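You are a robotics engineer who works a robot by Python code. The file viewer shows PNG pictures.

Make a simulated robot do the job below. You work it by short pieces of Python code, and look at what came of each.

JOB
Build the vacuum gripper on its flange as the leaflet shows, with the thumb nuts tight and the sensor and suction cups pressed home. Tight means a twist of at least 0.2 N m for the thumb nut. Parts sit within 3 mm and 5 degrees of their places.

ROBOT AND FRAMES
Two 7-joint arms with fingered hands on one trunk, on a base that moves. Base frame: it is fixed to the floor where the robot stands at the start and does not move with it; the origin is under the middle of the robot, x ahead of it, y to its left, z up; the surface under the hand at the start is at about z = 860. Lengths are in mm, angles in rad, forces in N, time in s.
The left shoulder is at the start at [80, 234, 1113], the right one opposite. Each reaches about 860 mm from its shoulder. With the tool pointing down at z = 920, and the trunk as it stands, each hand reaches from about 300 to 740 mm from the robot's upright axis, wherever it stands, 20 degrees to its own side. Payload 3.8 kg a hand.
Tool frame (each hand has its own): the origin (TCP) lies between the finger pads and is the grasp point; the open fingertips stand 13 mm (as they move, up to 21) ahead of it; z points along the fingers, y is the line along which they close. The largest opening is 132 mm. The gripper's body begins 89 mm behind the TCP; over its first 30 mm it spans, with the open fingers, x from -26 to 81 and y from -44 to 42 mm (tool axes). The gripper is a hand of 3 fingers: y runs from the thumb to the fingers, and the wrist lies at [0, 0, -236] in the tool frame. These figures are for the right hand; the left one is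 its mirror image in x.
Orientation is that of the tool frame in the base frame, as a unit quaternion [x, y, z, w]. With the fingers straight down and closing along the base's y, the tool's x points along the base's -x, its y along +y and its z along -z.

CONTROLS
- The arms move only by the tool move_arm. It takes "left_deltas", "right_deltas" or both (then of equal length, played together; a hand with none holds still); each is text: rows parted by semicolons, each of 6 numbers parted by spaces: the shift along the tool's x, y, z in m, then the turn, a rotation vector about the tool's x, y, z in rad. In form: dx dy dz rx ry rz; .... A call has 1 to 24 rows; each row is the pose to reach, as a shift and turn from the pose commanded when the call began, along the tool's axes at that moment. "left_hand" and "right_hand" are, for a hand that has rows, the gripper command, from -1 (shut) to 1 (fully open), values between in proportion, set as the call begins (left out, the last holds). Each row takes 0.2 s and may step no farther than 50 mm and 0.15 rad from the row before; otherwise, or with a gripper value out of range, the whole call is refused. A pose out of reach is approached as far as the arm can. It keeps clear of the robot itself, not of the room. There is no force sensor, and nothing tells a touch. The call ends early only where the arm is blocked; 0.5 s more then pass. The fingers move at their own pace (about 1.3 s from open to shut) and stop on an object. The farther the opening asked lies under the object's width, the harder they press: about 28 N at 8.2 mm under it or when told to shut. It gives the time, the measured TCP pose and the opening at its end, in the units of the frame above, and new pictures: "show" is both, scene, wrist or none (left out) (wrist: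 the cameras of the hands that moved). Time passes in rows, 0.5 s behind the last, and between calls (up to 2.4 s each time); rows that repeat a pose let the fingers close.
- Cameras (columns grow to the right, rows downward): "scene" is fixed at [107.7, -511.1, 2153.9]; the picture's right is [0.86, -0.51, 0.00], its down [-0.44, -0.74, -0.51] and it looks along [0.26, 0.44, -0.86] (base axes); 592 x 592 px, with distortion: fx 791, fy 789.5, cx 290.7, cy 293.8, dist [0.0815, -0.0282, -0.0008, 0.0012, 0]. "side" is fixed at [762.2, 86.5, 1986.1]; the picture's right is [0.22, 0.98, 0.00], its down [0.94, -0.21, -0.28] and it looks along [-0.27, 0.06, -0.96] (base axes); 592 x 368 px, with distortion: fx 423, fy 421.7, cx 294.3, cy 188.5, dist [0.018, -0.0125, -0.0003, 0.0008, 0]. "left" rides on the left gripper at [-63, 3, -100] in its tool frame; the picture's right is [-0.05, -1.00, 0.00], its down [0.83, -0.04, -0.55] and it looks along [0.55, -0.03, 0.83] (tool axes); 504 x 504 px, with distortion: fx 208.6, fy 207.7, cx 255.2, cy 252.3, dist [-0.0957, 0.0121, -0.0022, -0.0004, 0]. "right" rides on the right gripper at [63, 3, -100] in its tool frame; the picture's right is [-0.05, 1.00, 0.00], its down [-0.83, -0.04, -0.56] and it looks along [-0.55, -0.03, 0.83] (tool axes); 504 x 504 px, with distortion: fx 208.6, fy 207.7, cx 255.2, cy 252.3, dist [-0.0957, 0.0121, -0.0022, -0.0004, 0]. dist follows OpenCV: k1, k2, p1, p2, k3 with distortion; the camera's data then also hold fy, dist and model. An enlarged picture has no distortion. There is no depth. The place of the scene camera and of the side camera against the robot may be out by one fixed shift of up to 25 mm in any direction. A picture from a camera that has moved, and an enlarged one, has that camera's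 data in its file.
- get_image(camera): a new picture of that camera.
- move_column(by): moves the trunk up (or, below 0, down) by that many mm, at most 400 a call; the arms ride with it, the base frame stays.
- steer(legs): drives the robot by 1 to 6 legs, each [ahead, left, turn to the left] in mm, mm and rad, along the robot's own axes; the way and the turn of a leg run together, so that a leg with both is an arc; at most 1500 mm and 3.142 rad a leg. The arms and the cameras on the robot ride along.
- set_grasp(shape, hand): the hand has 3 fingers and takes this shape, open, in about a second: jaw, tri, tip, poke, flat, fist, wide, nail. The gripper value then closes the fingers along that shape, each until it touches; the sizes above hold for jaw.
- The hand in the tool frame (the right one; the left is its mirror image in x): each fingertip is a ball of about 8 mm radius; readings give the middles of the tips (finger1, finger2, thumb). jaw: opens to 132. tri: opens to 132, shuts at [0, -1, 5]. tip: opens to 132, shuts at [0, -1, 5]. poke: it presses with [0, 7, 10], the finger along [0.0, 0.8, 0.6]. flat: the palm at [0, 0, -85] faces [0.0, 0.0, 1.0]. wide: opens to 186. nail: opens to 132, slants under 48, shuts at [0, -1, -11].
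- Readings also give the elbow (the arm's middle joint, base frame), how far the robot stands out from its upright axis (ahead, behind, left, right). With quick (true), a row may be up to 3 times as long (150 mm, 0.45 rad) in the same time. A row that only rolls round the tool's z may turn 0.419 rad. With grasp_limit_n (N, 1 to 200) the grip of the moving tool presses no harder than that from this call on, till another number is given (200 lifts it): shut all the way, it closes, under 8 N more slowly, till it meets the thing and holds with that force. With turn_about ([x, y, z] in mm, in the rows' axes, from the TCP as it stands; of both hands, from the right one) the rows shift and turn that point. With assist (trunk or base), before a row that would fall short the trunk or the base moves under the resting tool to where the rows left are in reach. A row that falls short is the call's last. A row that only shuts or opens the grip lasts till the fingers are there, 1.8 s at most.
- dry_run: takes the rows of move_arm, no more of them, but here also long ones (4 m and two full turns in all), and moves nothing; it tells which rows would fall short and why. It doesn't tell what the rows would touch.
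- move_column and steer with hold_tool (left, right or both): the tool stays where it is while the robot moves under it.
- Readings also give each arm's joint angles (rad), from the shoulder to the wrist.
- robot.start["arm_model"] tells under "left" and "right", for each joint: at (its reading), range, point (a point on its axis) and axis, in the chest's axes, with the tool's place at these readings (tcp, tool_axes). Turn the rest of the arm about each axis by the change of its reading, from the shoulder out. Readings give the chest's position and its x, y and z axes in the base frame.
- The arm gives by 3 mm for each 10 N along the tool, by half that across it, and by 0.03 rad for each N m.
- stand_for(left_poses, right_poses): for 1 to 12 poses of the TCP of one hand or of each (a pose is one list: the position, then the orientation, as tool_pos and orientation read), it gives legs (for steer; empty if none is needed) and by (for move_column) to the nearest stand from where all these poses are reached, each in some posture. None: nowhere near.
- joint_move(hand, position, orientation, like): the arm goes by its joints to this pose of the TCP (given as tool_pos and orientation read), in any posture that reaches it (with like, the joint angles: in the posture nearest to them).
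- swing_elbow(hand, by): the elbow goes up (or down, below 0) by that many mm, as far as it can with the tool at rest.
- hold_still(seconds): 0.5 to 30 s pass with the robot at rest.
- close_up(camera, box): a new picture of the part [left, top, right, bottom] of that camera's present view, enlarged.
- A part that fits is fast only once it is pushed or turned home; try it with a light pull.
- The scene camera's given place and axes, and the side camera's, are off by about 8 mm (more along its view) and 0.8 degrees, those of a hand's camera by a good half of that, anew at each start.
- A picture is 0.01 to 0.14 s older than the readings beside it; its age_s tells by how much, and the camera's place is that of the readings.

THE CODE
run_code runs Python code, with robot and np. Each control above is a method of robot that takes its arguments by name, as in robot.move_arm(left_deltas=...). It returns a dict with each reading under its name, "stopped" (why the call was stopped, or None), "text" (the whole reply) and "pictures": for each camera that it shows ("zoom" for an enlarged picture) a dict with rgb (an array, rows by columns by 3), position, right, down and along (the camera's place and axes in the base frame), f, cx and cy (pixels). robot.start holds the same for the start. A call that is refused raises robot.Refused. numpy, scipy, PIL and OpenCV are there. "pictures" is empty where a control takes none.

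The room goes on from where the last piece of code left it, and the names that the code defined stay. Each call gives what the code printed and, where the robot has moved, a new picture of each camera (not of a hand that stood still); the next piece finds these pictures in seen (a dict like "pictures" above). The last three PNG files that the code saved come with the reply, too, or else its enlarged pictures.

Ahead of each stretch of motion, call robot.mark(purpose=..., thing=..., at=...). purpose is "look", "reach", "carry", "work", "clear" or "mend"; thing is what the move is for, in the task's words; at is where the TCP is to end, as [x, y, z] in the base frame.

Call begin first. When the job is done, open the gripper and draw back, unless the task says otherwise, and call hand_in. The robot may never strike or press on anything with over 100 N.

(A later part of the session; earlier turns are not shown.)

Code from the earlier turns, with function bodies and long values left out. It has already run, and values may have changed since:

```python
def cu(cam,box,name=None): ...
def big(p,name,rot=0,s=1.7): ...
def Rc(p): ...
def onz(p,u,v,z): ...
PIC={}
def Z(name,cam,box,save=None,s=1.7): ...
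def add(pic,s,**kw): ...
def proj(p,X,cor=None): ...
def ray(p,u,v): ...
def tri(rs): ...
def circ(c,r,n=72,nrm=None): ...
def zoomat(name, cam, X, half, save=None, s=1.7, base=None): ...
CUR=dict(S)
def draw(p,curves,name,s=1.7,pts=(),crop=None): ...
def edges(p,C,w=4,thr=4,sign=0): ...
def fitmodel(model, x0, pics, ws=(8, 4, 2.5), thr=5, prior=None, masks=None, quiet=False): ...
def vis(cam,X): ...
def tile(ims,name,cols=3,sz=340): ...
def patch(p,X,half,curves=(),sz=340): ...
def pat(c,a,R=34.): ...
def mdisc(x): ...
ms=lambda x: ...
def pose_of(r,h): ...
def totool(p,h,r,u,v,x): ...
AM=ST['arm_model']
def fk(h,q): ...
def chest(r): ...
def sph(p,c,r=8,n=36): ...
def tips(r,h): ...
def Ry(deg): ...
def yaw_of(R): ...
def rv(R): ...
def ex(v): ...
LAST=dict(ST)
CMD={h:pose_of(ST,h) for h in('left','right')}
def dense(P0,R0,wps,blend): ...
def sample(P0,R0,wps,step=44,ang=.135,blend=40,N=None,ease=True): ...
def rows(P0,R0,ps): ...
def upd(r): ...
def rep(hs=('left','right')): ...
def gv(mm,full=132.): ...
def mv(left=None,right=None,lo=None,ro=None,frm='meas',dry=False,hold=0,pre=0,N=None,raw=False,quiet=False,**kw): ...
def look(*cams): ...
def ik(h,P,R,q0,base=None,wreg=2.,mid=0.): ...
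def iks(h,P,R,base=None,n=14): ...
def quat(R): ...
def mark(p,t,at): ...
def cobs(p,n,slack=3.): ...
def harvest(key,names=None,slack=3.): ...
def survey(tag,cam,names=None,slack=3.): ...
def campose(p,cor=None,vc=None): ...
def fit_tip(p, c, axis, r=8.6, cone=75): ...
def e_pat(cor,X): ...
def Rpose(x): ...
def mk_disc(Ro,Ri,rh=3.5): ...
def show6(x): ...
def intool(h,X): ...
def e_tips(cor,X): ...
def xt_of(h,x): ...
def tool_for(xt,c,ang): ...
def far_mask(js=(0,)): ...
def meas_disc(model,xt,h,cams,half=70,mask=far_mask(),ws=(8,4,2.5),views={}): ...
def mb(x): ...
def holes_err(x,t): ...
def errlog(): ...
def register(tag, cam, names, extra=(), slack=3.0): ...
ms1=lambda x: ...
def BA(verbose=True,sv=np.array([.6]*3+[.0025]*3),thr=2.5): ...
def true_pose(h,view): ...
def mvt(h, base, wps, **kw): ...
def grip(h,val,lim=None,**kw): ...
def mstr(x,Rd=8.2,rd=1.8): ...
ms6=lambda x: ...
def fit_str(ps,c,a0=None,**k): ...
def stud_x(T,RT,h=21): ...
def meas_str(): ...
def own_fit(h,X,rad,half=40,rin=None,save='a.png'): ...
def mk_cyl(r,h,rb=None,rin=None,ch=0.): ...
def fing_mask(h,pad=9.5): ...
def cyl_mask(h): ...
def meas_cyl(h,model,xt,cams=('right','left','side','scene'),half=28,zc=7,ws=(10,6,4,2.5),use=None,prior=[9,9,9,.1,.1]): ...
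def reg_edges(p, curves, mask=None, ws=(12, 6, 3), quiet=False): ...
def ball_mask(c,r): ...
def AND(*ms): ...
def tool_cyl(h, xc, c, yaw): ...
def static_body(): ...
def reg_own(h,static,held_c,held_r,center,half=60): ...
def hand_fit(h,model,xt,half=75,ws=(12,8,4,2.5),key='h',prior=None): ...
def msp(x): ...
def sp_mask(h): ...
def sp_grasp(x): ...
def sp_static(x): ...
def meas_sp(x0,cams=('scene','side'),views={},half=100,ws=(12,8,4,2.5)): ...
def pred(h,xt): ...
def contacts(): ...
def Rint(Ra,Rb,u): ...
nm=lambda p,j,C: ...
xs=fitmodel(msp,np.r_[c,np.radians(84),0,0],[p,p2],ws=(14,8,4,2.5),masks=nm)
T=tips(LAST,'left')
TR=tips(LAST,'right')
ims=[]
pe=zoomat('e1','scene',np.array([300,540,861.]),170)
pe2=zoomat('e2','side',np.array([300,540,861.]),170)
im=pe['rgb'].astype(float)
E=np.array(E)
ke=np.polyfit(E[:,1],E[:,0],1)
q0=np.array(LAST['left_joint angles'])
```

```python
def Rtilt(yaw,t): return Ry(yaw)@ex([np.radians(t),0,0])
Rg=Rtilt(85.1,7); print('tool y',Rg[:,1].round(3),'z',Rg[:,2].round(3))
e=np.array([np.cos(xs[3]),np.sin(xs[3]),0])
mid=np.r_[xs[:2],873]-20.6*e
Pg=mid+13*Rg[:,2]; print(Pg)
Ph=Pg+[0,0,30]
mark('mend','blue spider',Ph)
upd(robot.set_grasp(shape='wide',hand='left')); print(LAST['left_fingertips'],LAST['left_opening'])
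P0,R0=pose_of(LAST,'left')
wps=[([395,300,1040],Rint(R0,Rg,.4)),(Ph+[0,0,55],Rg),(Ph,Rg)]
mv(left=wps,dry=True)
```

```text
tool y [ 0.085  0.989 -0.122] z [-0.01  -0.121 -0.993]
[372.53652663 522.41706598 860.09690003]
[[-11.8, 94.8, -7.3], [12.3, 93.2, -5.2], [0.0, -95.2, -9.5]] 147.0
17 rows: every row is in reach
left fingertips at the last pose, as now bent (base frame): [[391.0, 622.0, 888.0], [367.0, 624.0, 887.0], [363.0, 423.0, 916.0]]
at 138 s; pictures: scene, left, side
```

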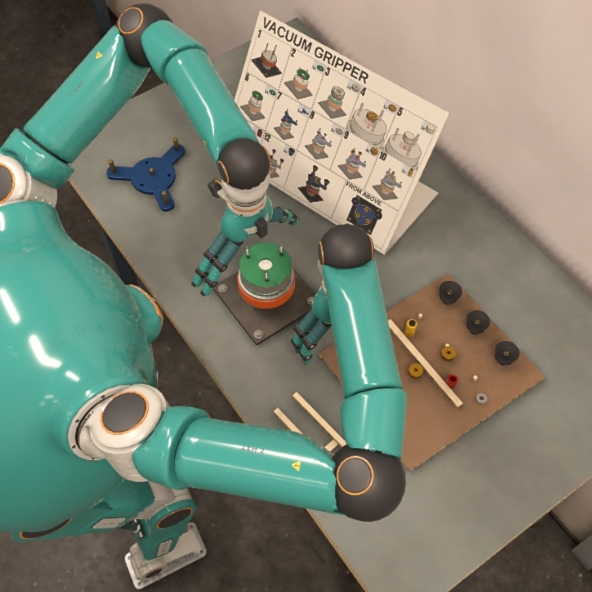

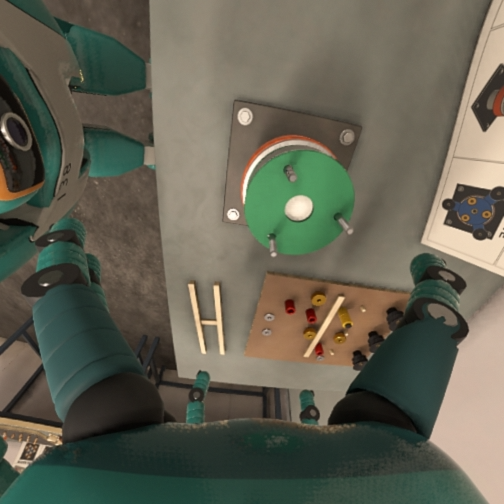

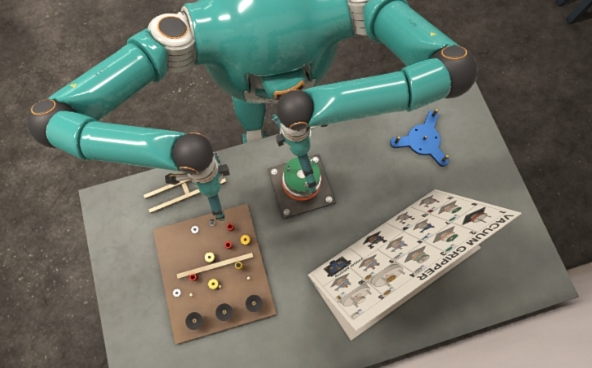

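```python
Ph=np.r_[Pg[:2]+2*e[:2],903]
wps=[([395,300,1042],Rint(R0,Rg,.4)),(Ph+[0,0,50],Rg),(Ph,Rg)]
mark('mend','blue spider',Ph)
r=mv(left=wps,lo=gv(148,186))
print(LAST['left_fingertips'])
look()
T=tips(LAST,'left'); print(T.round(1)); Rw=Ry(85.1)
print('tips rel spider (lat, along, down)',((T-xs[:3])@Rw).round(1))
ims=[]
for cam,k in[('left',2),('scene',2),('side',2),('left',0),('scene',0),('side',0)]:
    q=zoomat('a',cam,T[k],45); ims.append(patch(q,T[k],42,[sph(q,T[j],9 if j==2 else 8) for j in range(3)]+msp(xs),400))
tile(ims,'a.png',3,400)
```

```text
left [370.  522.6 902. ] yaw 85.28 tilt [-0.41 -7.08] open 148.0 wide q [ 1.58  2.01 -1.33  2.34 -1.29  1.2  -0.98]
t 141.5 stopped None
[[-12.3, 82.0, 1.3], [12.5, 82.2, 1.3], [0.0, -83.2, -0.2]]
[[388.9 602.5 890.6]
 [364.2 604.8 890.5]
 [363.2 440.3 912.5]]
tips rel spider (lat, along, down) [[  -9.5   59.   -19.6]
 [  15.3   59.1  -19.5]
 [   2.3 -104.8  -41.5]]
at 142 s; pictures: scene, left, side, a.png
```

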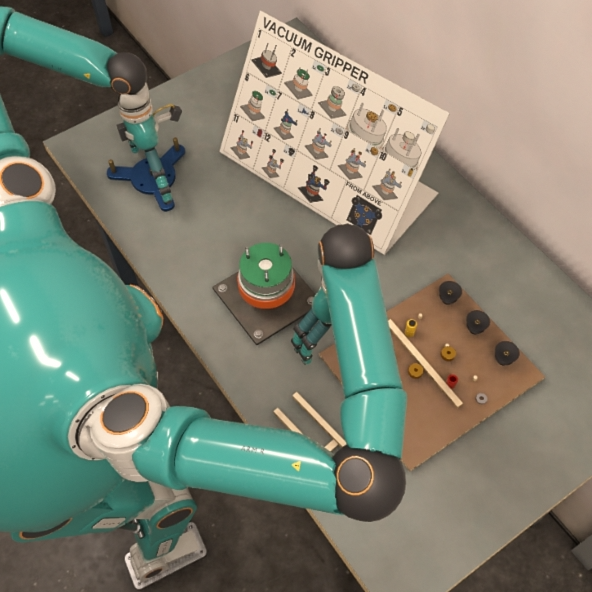

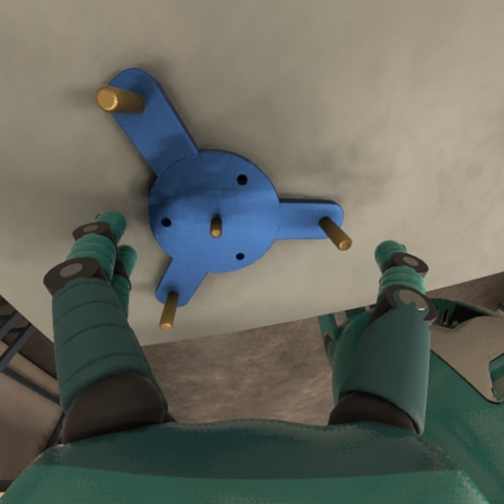

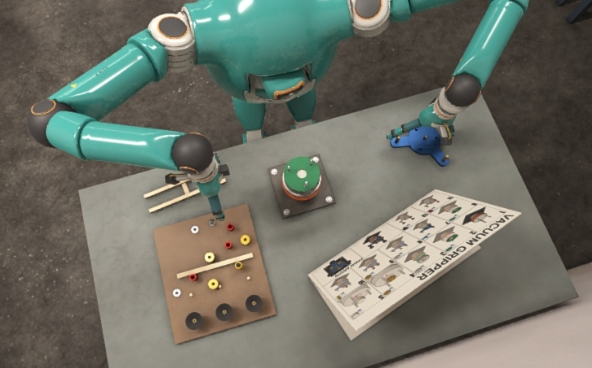

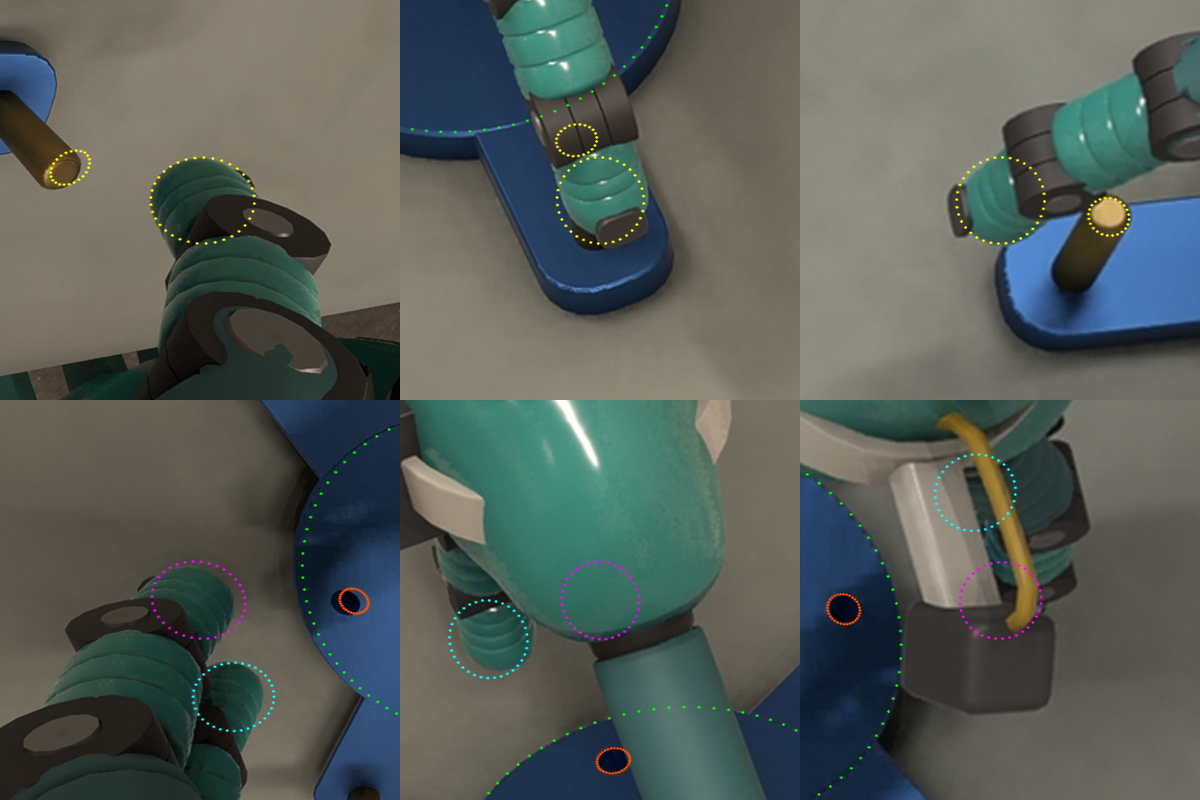

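```python
P0,R0=pose_of(LAST,'left')
Rs=Ry(85.1)
Pn=P0+Rs@[-2.4,1.3,0]; Pn[2]=883.8
mark('mend','blue spider',Pn)
r=mv(left=[(np.r_[Pn[:2],896],Rg),(Pn,Rg)],lo=gv(139,186),N=3,blend=3)
look()
T=tips(LAST,'left'); print(LAST['left_fingertips']); print('tips rel spider (lat, along, down)',((T-xs[:3])@Rs).round(1))
def cont(xs):
    T=tips(LAST,'left'); ims=[]
    for cam,k in[('left',2),('scene',2),('side',2),('left',0),('scene',1),('side',0)]:
        q=zoomat('a',cam,T[k],45); ims.append(patch(q,T[k]+[0,0,5],36,[sph(q,T[j],9 if j==2 else 8) for j in range(3)]+msp(xs),400))
    tile(ims,'a.png',3,400)
cont(xs)
```

```text
left [373.6 524.  883.7] yaw 85.50 tilt [-0.28 -7.09] open 134.1 wide q [ 1.55  1.98 -1.35  2.33 -1.34  1.15 -0.98]
t 142.6 stopped None
[[-12.0, 75.9, 4.2], [10.9, 75.6, 4.6], [0.0, -76.9, 3.3]]
tips rel spider (lat, along, down) [[-12.4  54.4   0.8]
 [ 10.5  53.8   1.3]
 [ -1.5 -97.2 -18.9]]
at 143 s; pictures: scene, left, side, a.png
```

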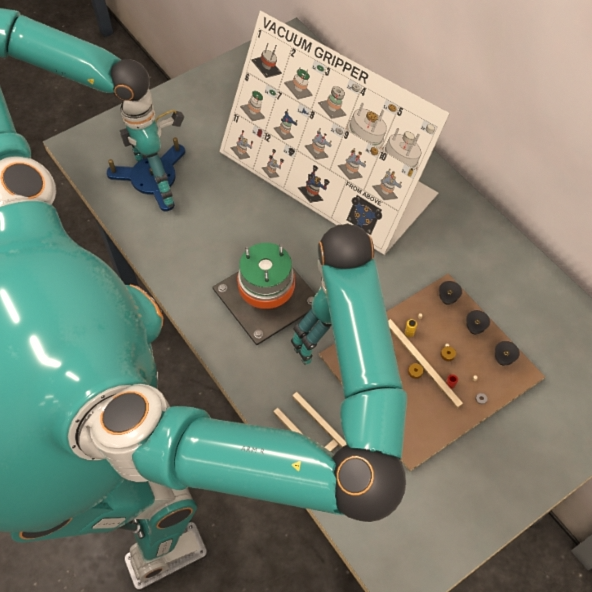

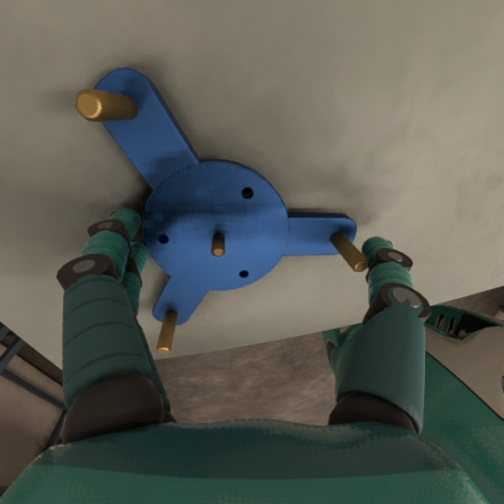

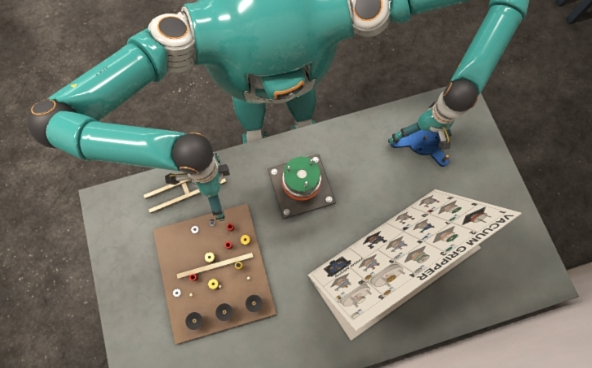

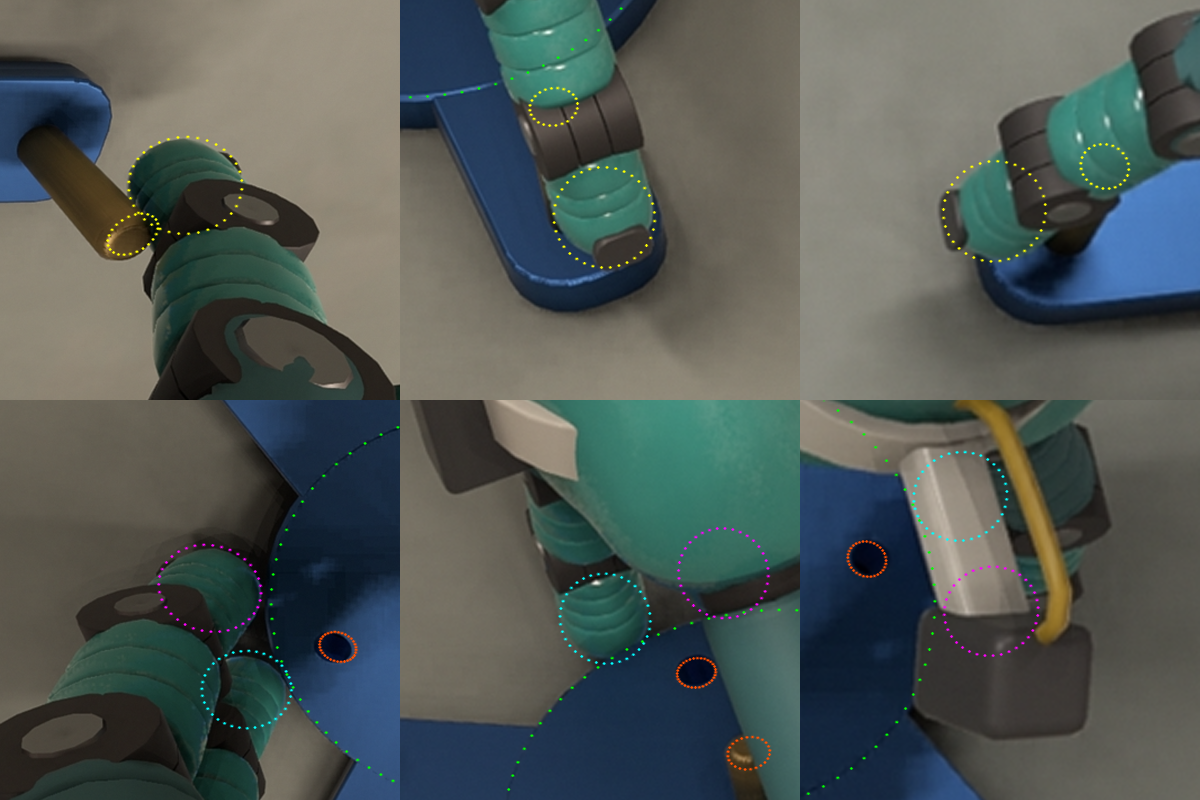

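```python
P0,R0=pose_of(LAST,'left')
r=mv(left=[(P0+Rs@[1.6,0,0],Rg)],raw=True)
T=tips(LAST,'left'); print(((T-xs[:3])@Rs).round(1))
lat=((T[2]-xs[:3])@Rs)[0]
if abs(lat)<1.0:
    mv(left=[CMD['left']]*3,frm='cmd',raw=True,lo=-1,grasp_limit_n=4); print(LAST['left_fingertips'])
look(); T=tips(LAST,'left'); print(((T-xs[:3])@Rs).round(1)); cont(xs)
```

```text
left [371.3 523.6 884.2] yaw 85.08 tilt [-0.87 -6.83] open 137.4 wide q [ 1.55  1.98 -1.35  2.33 -1.34  1.16 -0.98]
t 143.2 stopped None
[[-11.4  55.    0.3]
 [ 13.9  55.4  -0.7]
 [  1.3 -98.2 -20. ]]
[[-11.4  55.    0.3]
 [ 13.9  55.4  -0.7]
 [  1.3 -98.2 -20. ]]
at 143 s; pictures: scene, left, side, a.png
```

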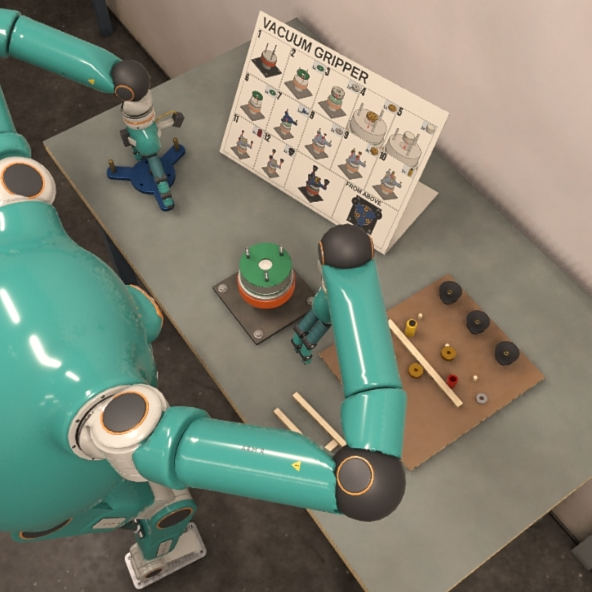

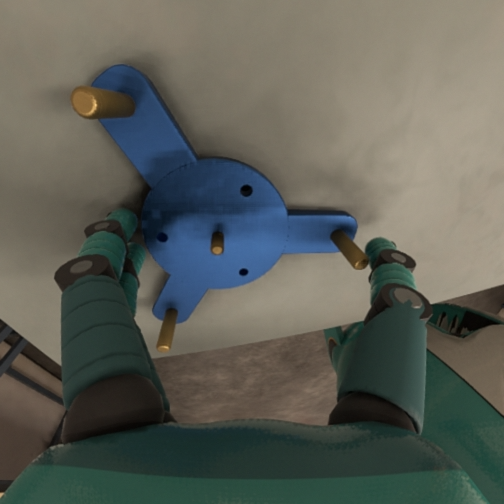

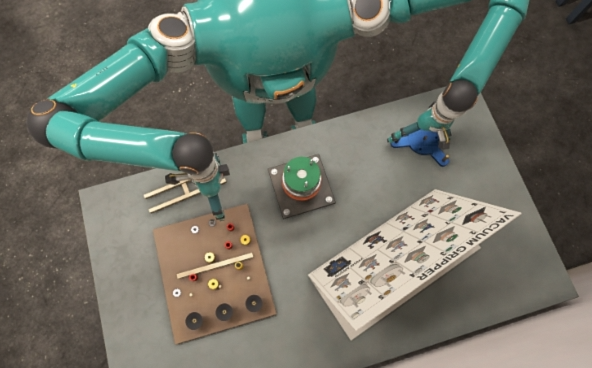

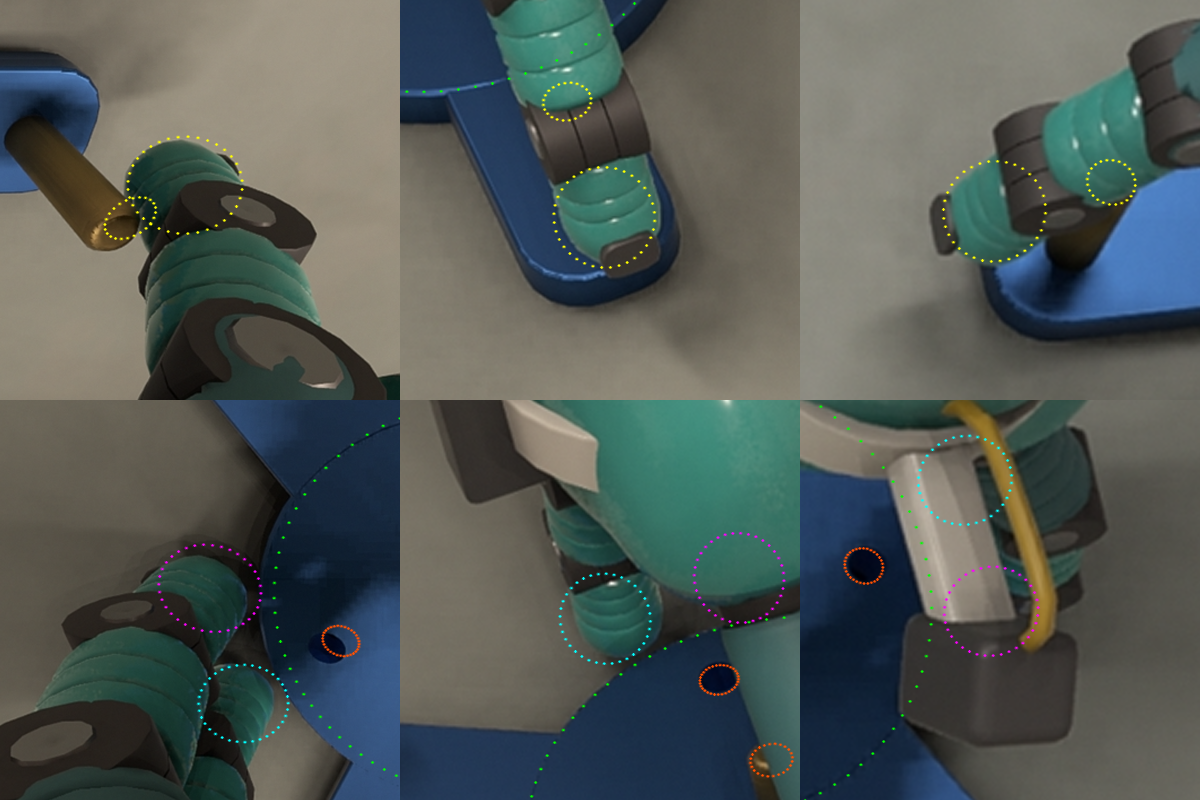

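```python
mv(left=[CMD['left']]*4,frm='cmd',raw=True,lo=-1,grasp_limit_n=4); print(LAST['left_fingertips'])
look(); T=tips(LAST,'left'); print(((T-xs[:3])@Rs).round(1)); cont(xs)
pe=zoomat('e1','scene',np.array([330,700,861.]),170); big(pe,'b.png',0,1.7)
pe2=zoomat('e2','side',np.array([380,700,861.]),150); big(pe2,'c.png',0,1.7)
```

```text
left [371.3 523.4 884.6] yaw 84.96 tilt [-0.74 -6.5 ] open 129.4 wide q [ 1.55  1.98 -1.35  2.33 -1.34  1.17 -0.98]
t 144.5 stopped None
[[-12.2, 74.2, 5.2], [12.0, 72.3, 4.4], [-0.1, -74.4, 3.5]]
[[-11.1  51.8   0.1]
 [ 13.1  50.   -1. ]
 [  1.4 -95.6 -18.6]]
at 145 s; pictures: scene, left, side, a.png, b.png, c.png
```

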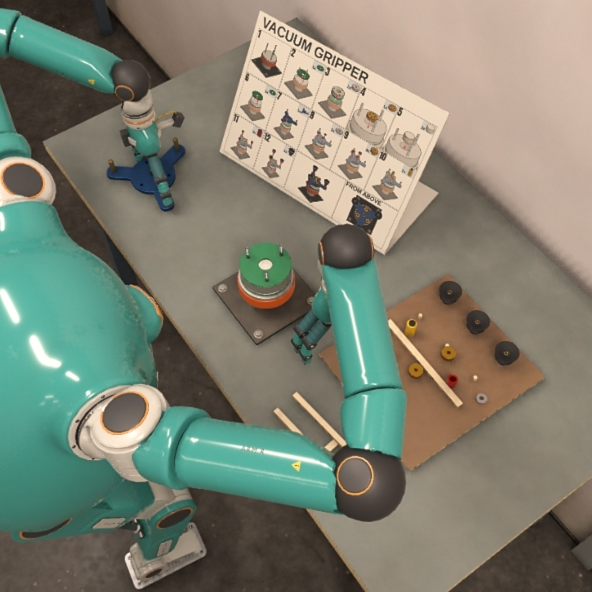

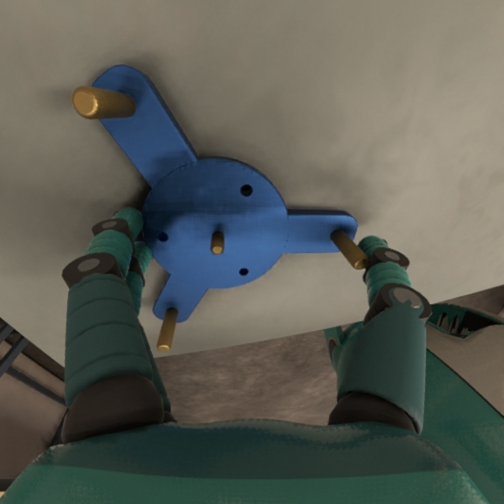

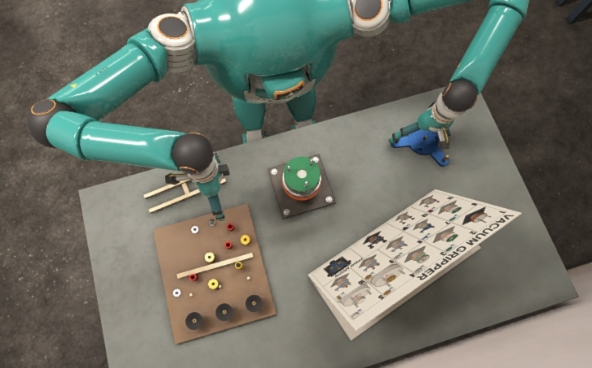

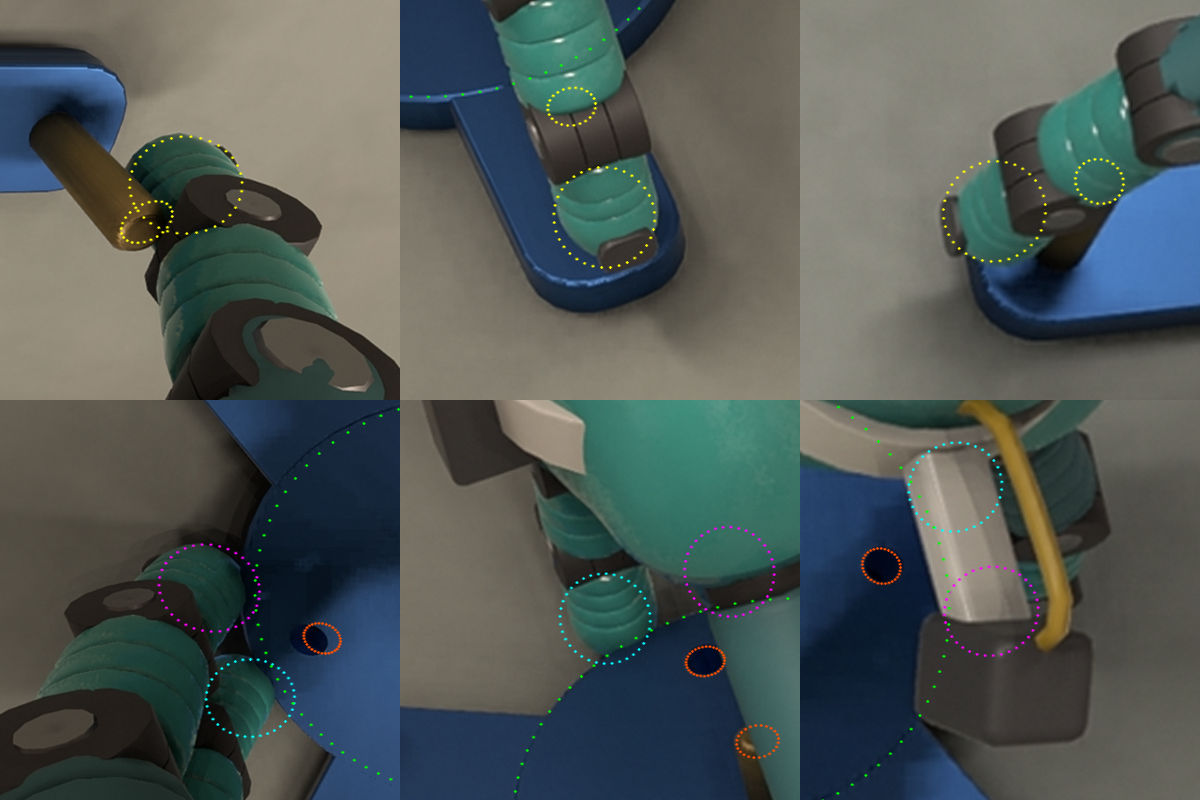

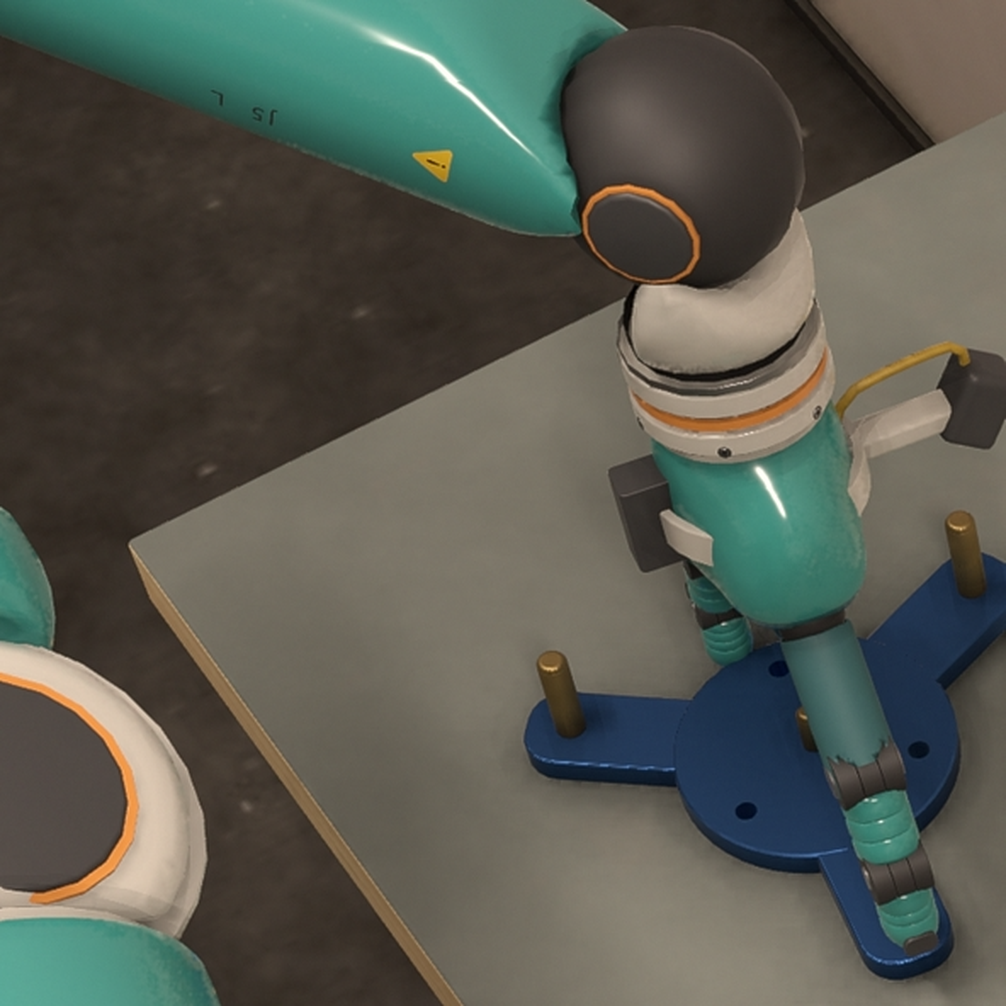

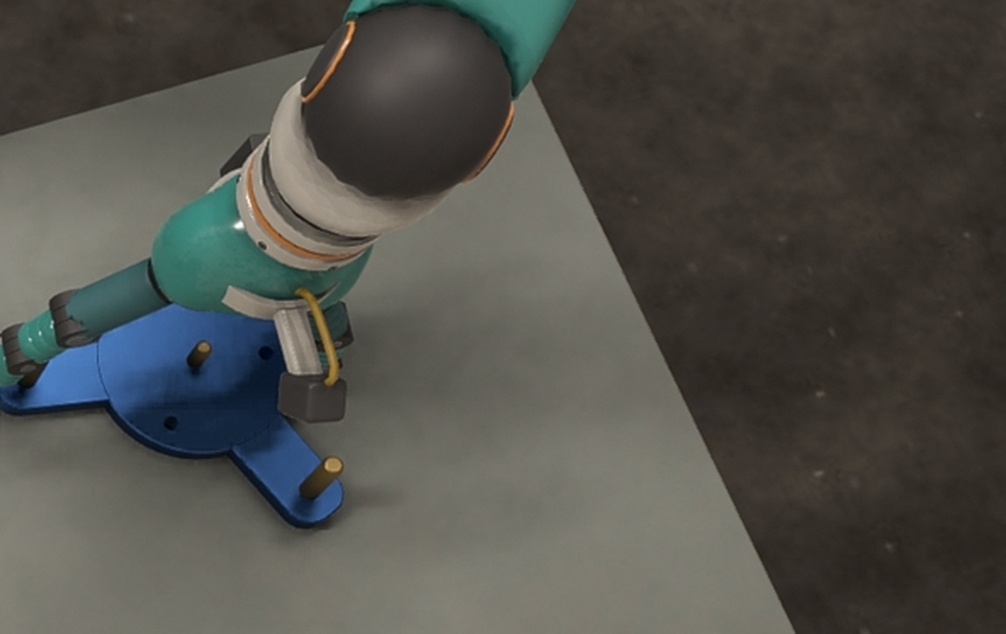

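```python
A=[onz(pe,130/1.7,543/1.7,861),onz(pe,620/1.7,301/1.7,861),onz(pe,1000/1.7,116/1.7,861)]
B=[onz(pe2,535/1.7,80/1.7,861),onz(pe2,795/1.7,632/1.7,861)]
print(np.round(A,1),np.round(B,1))
EE=np.array(A+B); kl=np.polyfit(EE[:,0],EE[:,1],1); print(kl,np.degrees(np.arctan(kl[0])),(EE[:,1]-np.polyval(kl,EE[:,0])).round(1))
nl=np.array([-kl[0],1,0]); nl/=np.linalg.norm(nl); E0=np.array([365,np.polyval(kl,365),861])
XT3=xt_of('left',xs)
ct=E0-37.5*nl; ct[2]=871; angt=np.degrees(np.arctan2(nl[1],nl[0])); print(ct,angt)
P0,R0=pose_of(LAST,'left')
Rn=ex([0,0,np.radians(angt-85.1)])@R0; Pn=ct-Rn@XT3[0]; Pn[2]=P0[2]-0.8; print(Pn,yaw_of(Rn))
mv(left=[(Pn,Rn)],N=12,dry=True)
```

```text
[[214.7 745.6 861. ]
 [400.7 763.8 861. ]
 [552.9 777.6 861. ]] [[262.6 754.1 861. ]
 [555.5 779.8 861. ]]
[  0.09228166 727.54339345] 5.272417231985343 [-1.7 -0.7 -1.   2.4  1. ]
[368.44592093 723.88486134 871.        ] 95.27241723198534
[369.09487519 702.54362079 883.8       ] 95.12827514389322
12 rows: every row is in reach
left fingertips at the last pose, as now bent (base frame): [[376.0, 778.0, 867.0], [352.0, 774.0, 868.0], [377.0, 630.0, 886.0]]
at 145 s; pictures: scene, side
```

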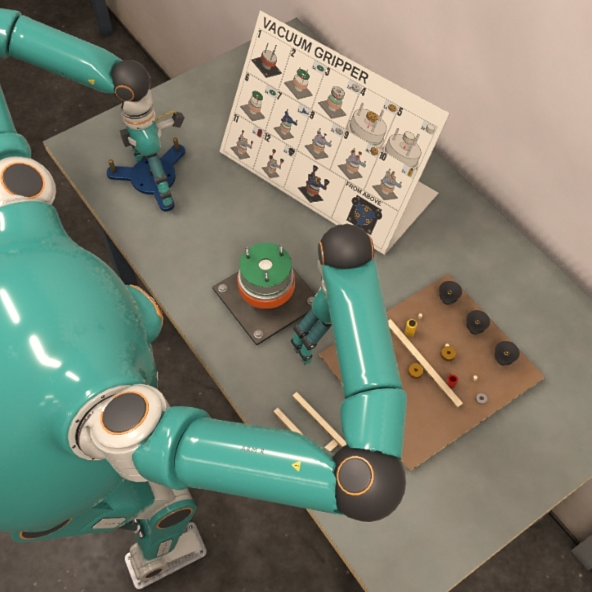

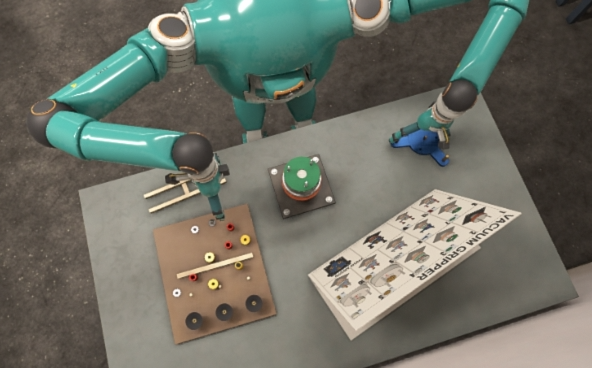

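```python
Pn[2]=P0[2]
mark('mend','blue spider',Pn)
r=mv(left=[(Pn,Rn)],N=13)
print(LAST['left_fingertips'])
x,ps=meas_sp(pred('left',XT3),cams=('scene','side'))
print('centre inside edge',(E0-x[:3])@nl)
Rs=Ry(np.degrees(x[3])); T=tips(LAST,'left'); print(((T-x[:3])@Rs).round(1))
for q,n in zip(ps,'bc'): draw(q,msp(x),n+'.png',1.6)
cont(x)
```

```text
left [369.9 704.4 881.9] yaw 94.74 tilt [ 0.05 -6.76] open 127.6 wide q [ 1.5   2.15 -1.53  1.88 -1.14  1.15 -1.51]
t 147.4 stopped None
[[-12.2, 74.2, 5.2], [11.4, 74.0, 5.6], [-0.6, -73.3, 3.9]]
   n 229 med 0.43 c [367.4  722.82 871.44] ang 93.91 tilt [-0.46 -0.81]
centre inside edge 38.46322197862993
[[-12.3  54.7   3.5]
 [ 11.3  54.1   3.7]
 [ -2.9 -91.8 -15.2]]
at 147 s; pictures: scene, left, side, b.png, c.png, a.png
```

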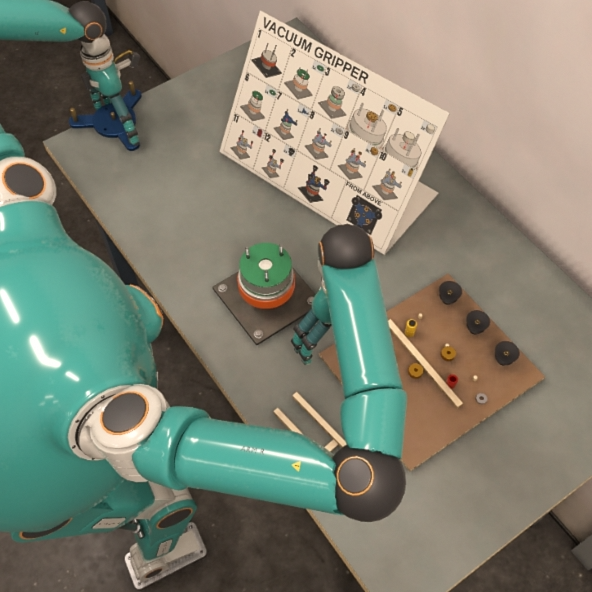

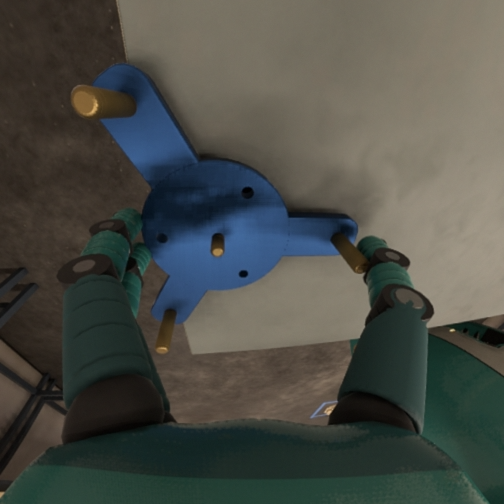

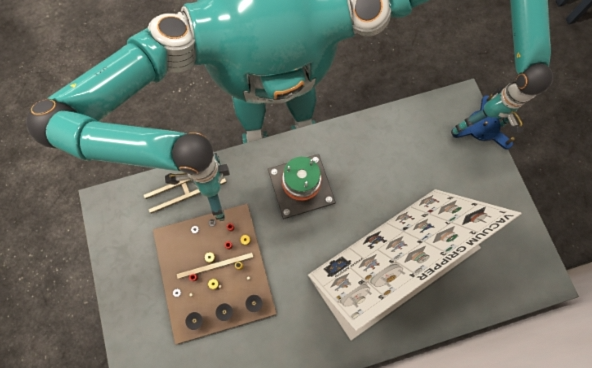

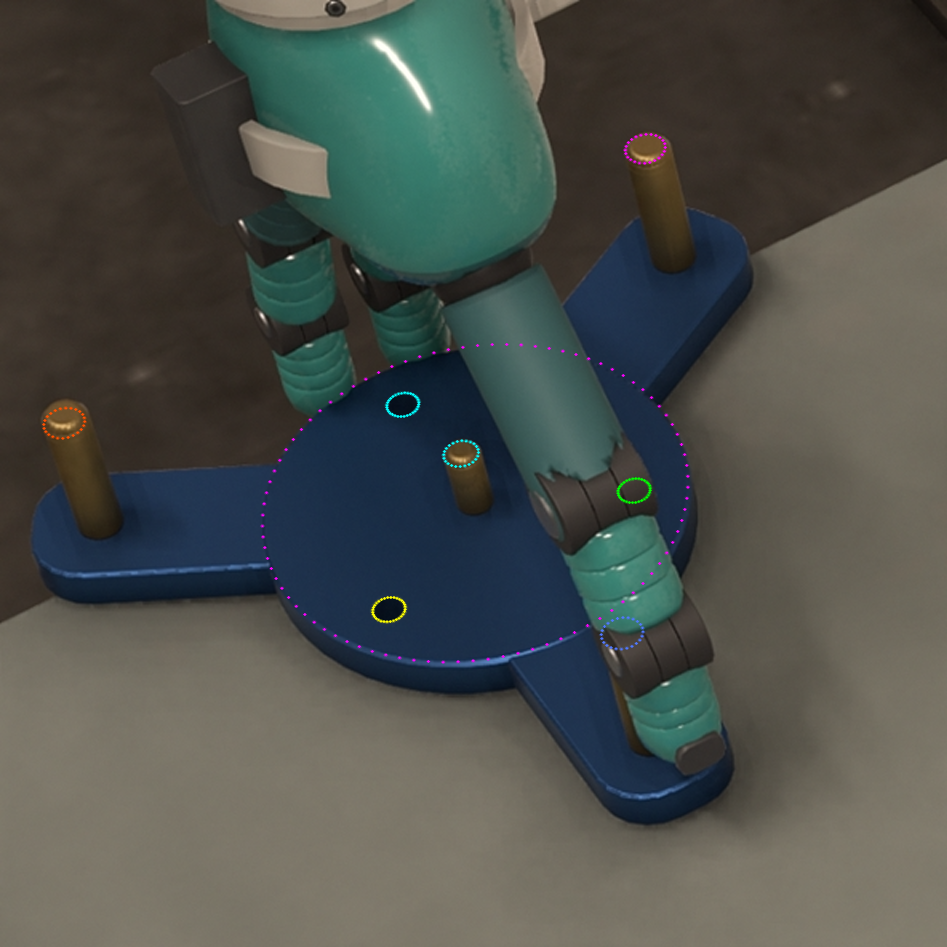

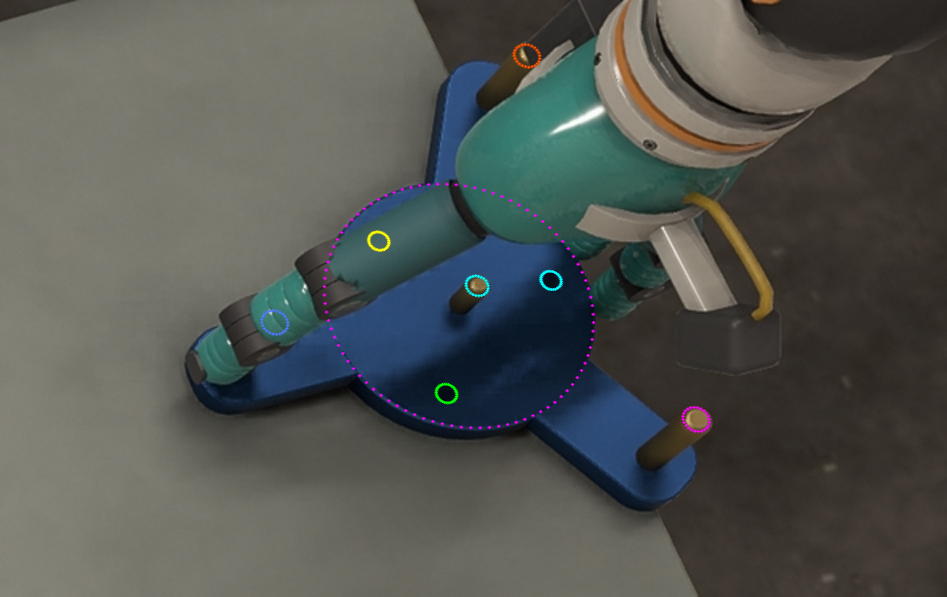

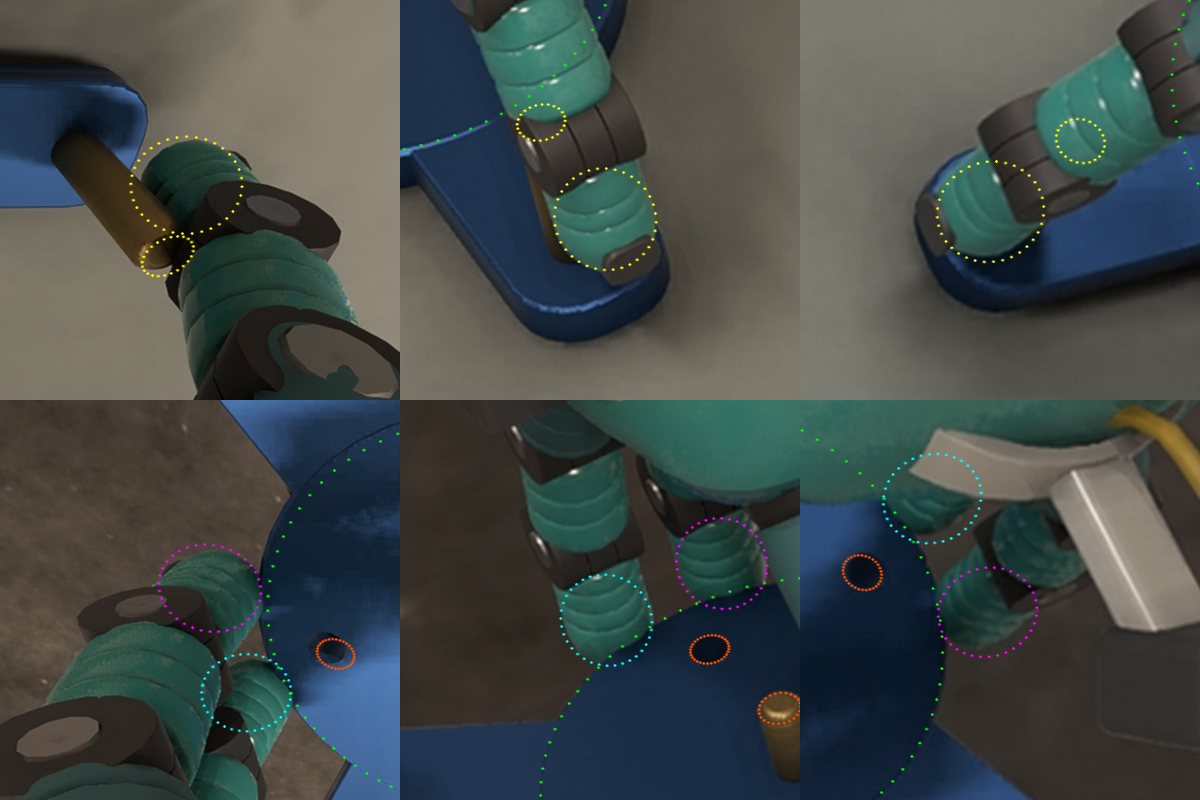

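```python
yaw=np.degrees(x[3]); Rs=Ry(yaw)
Rn=Rtilt(yaw,9.5); Pn=x[:3]+Rs@[0.3,-21.7,0]; Pn[2]=875.4
P0,R0=pose_of(LAST,'left'); print((Pn-P0)@Rs)
mark('mend','blue spider',Pn)
r=mv(left=[(P0+Rs@[0,-1.5,0],R0),((P0+Pn)/2+Rs@[0.4,-1,-1],Rint(R0,Rn,.6)),(Pn,Rn),(Pn,Rn)],raw=True,lo=gv(139,186))
print(LAST['left_fingertips'])
x,ps=meas_sp(x,cams=('scene','side'))
Rs=Ry(np.degrees(x[3])); T=tips(LAST,'left'); print(((T-x[:3])@Rs).round(1))
for q,n in zip(ps,'bc'): draw(q,msp(x),n+'.png',1.6)
cont(x)
```

```text
[ 1.53719733 -3.15139951  6.5       ]
left [367.5 701.5 876.5] yaw 94.12 tilt [ 0.91 -9.34] open 140.2 wide q [ 1.5   2.15 -1.56  1.87 -1.09  1.11 -1.57]
t 148.7 stopped None
[[-12.3, 78.8, 3.6], [11.2, 79.7, 1.9], [-0.2, -78.9, 1.5]]
   n 228 med 0.41 c [367.4  724.06 871.14] ang 93.86 tilt [-0.33 -0.65]
[[ -10.5   54.7   11. ]
 [  13.    55.7    9.6]
 [   0.9 -100.6  -16.8]]
at 149 s; pictures: scene, left, side, b.png, c.png, a.png
```

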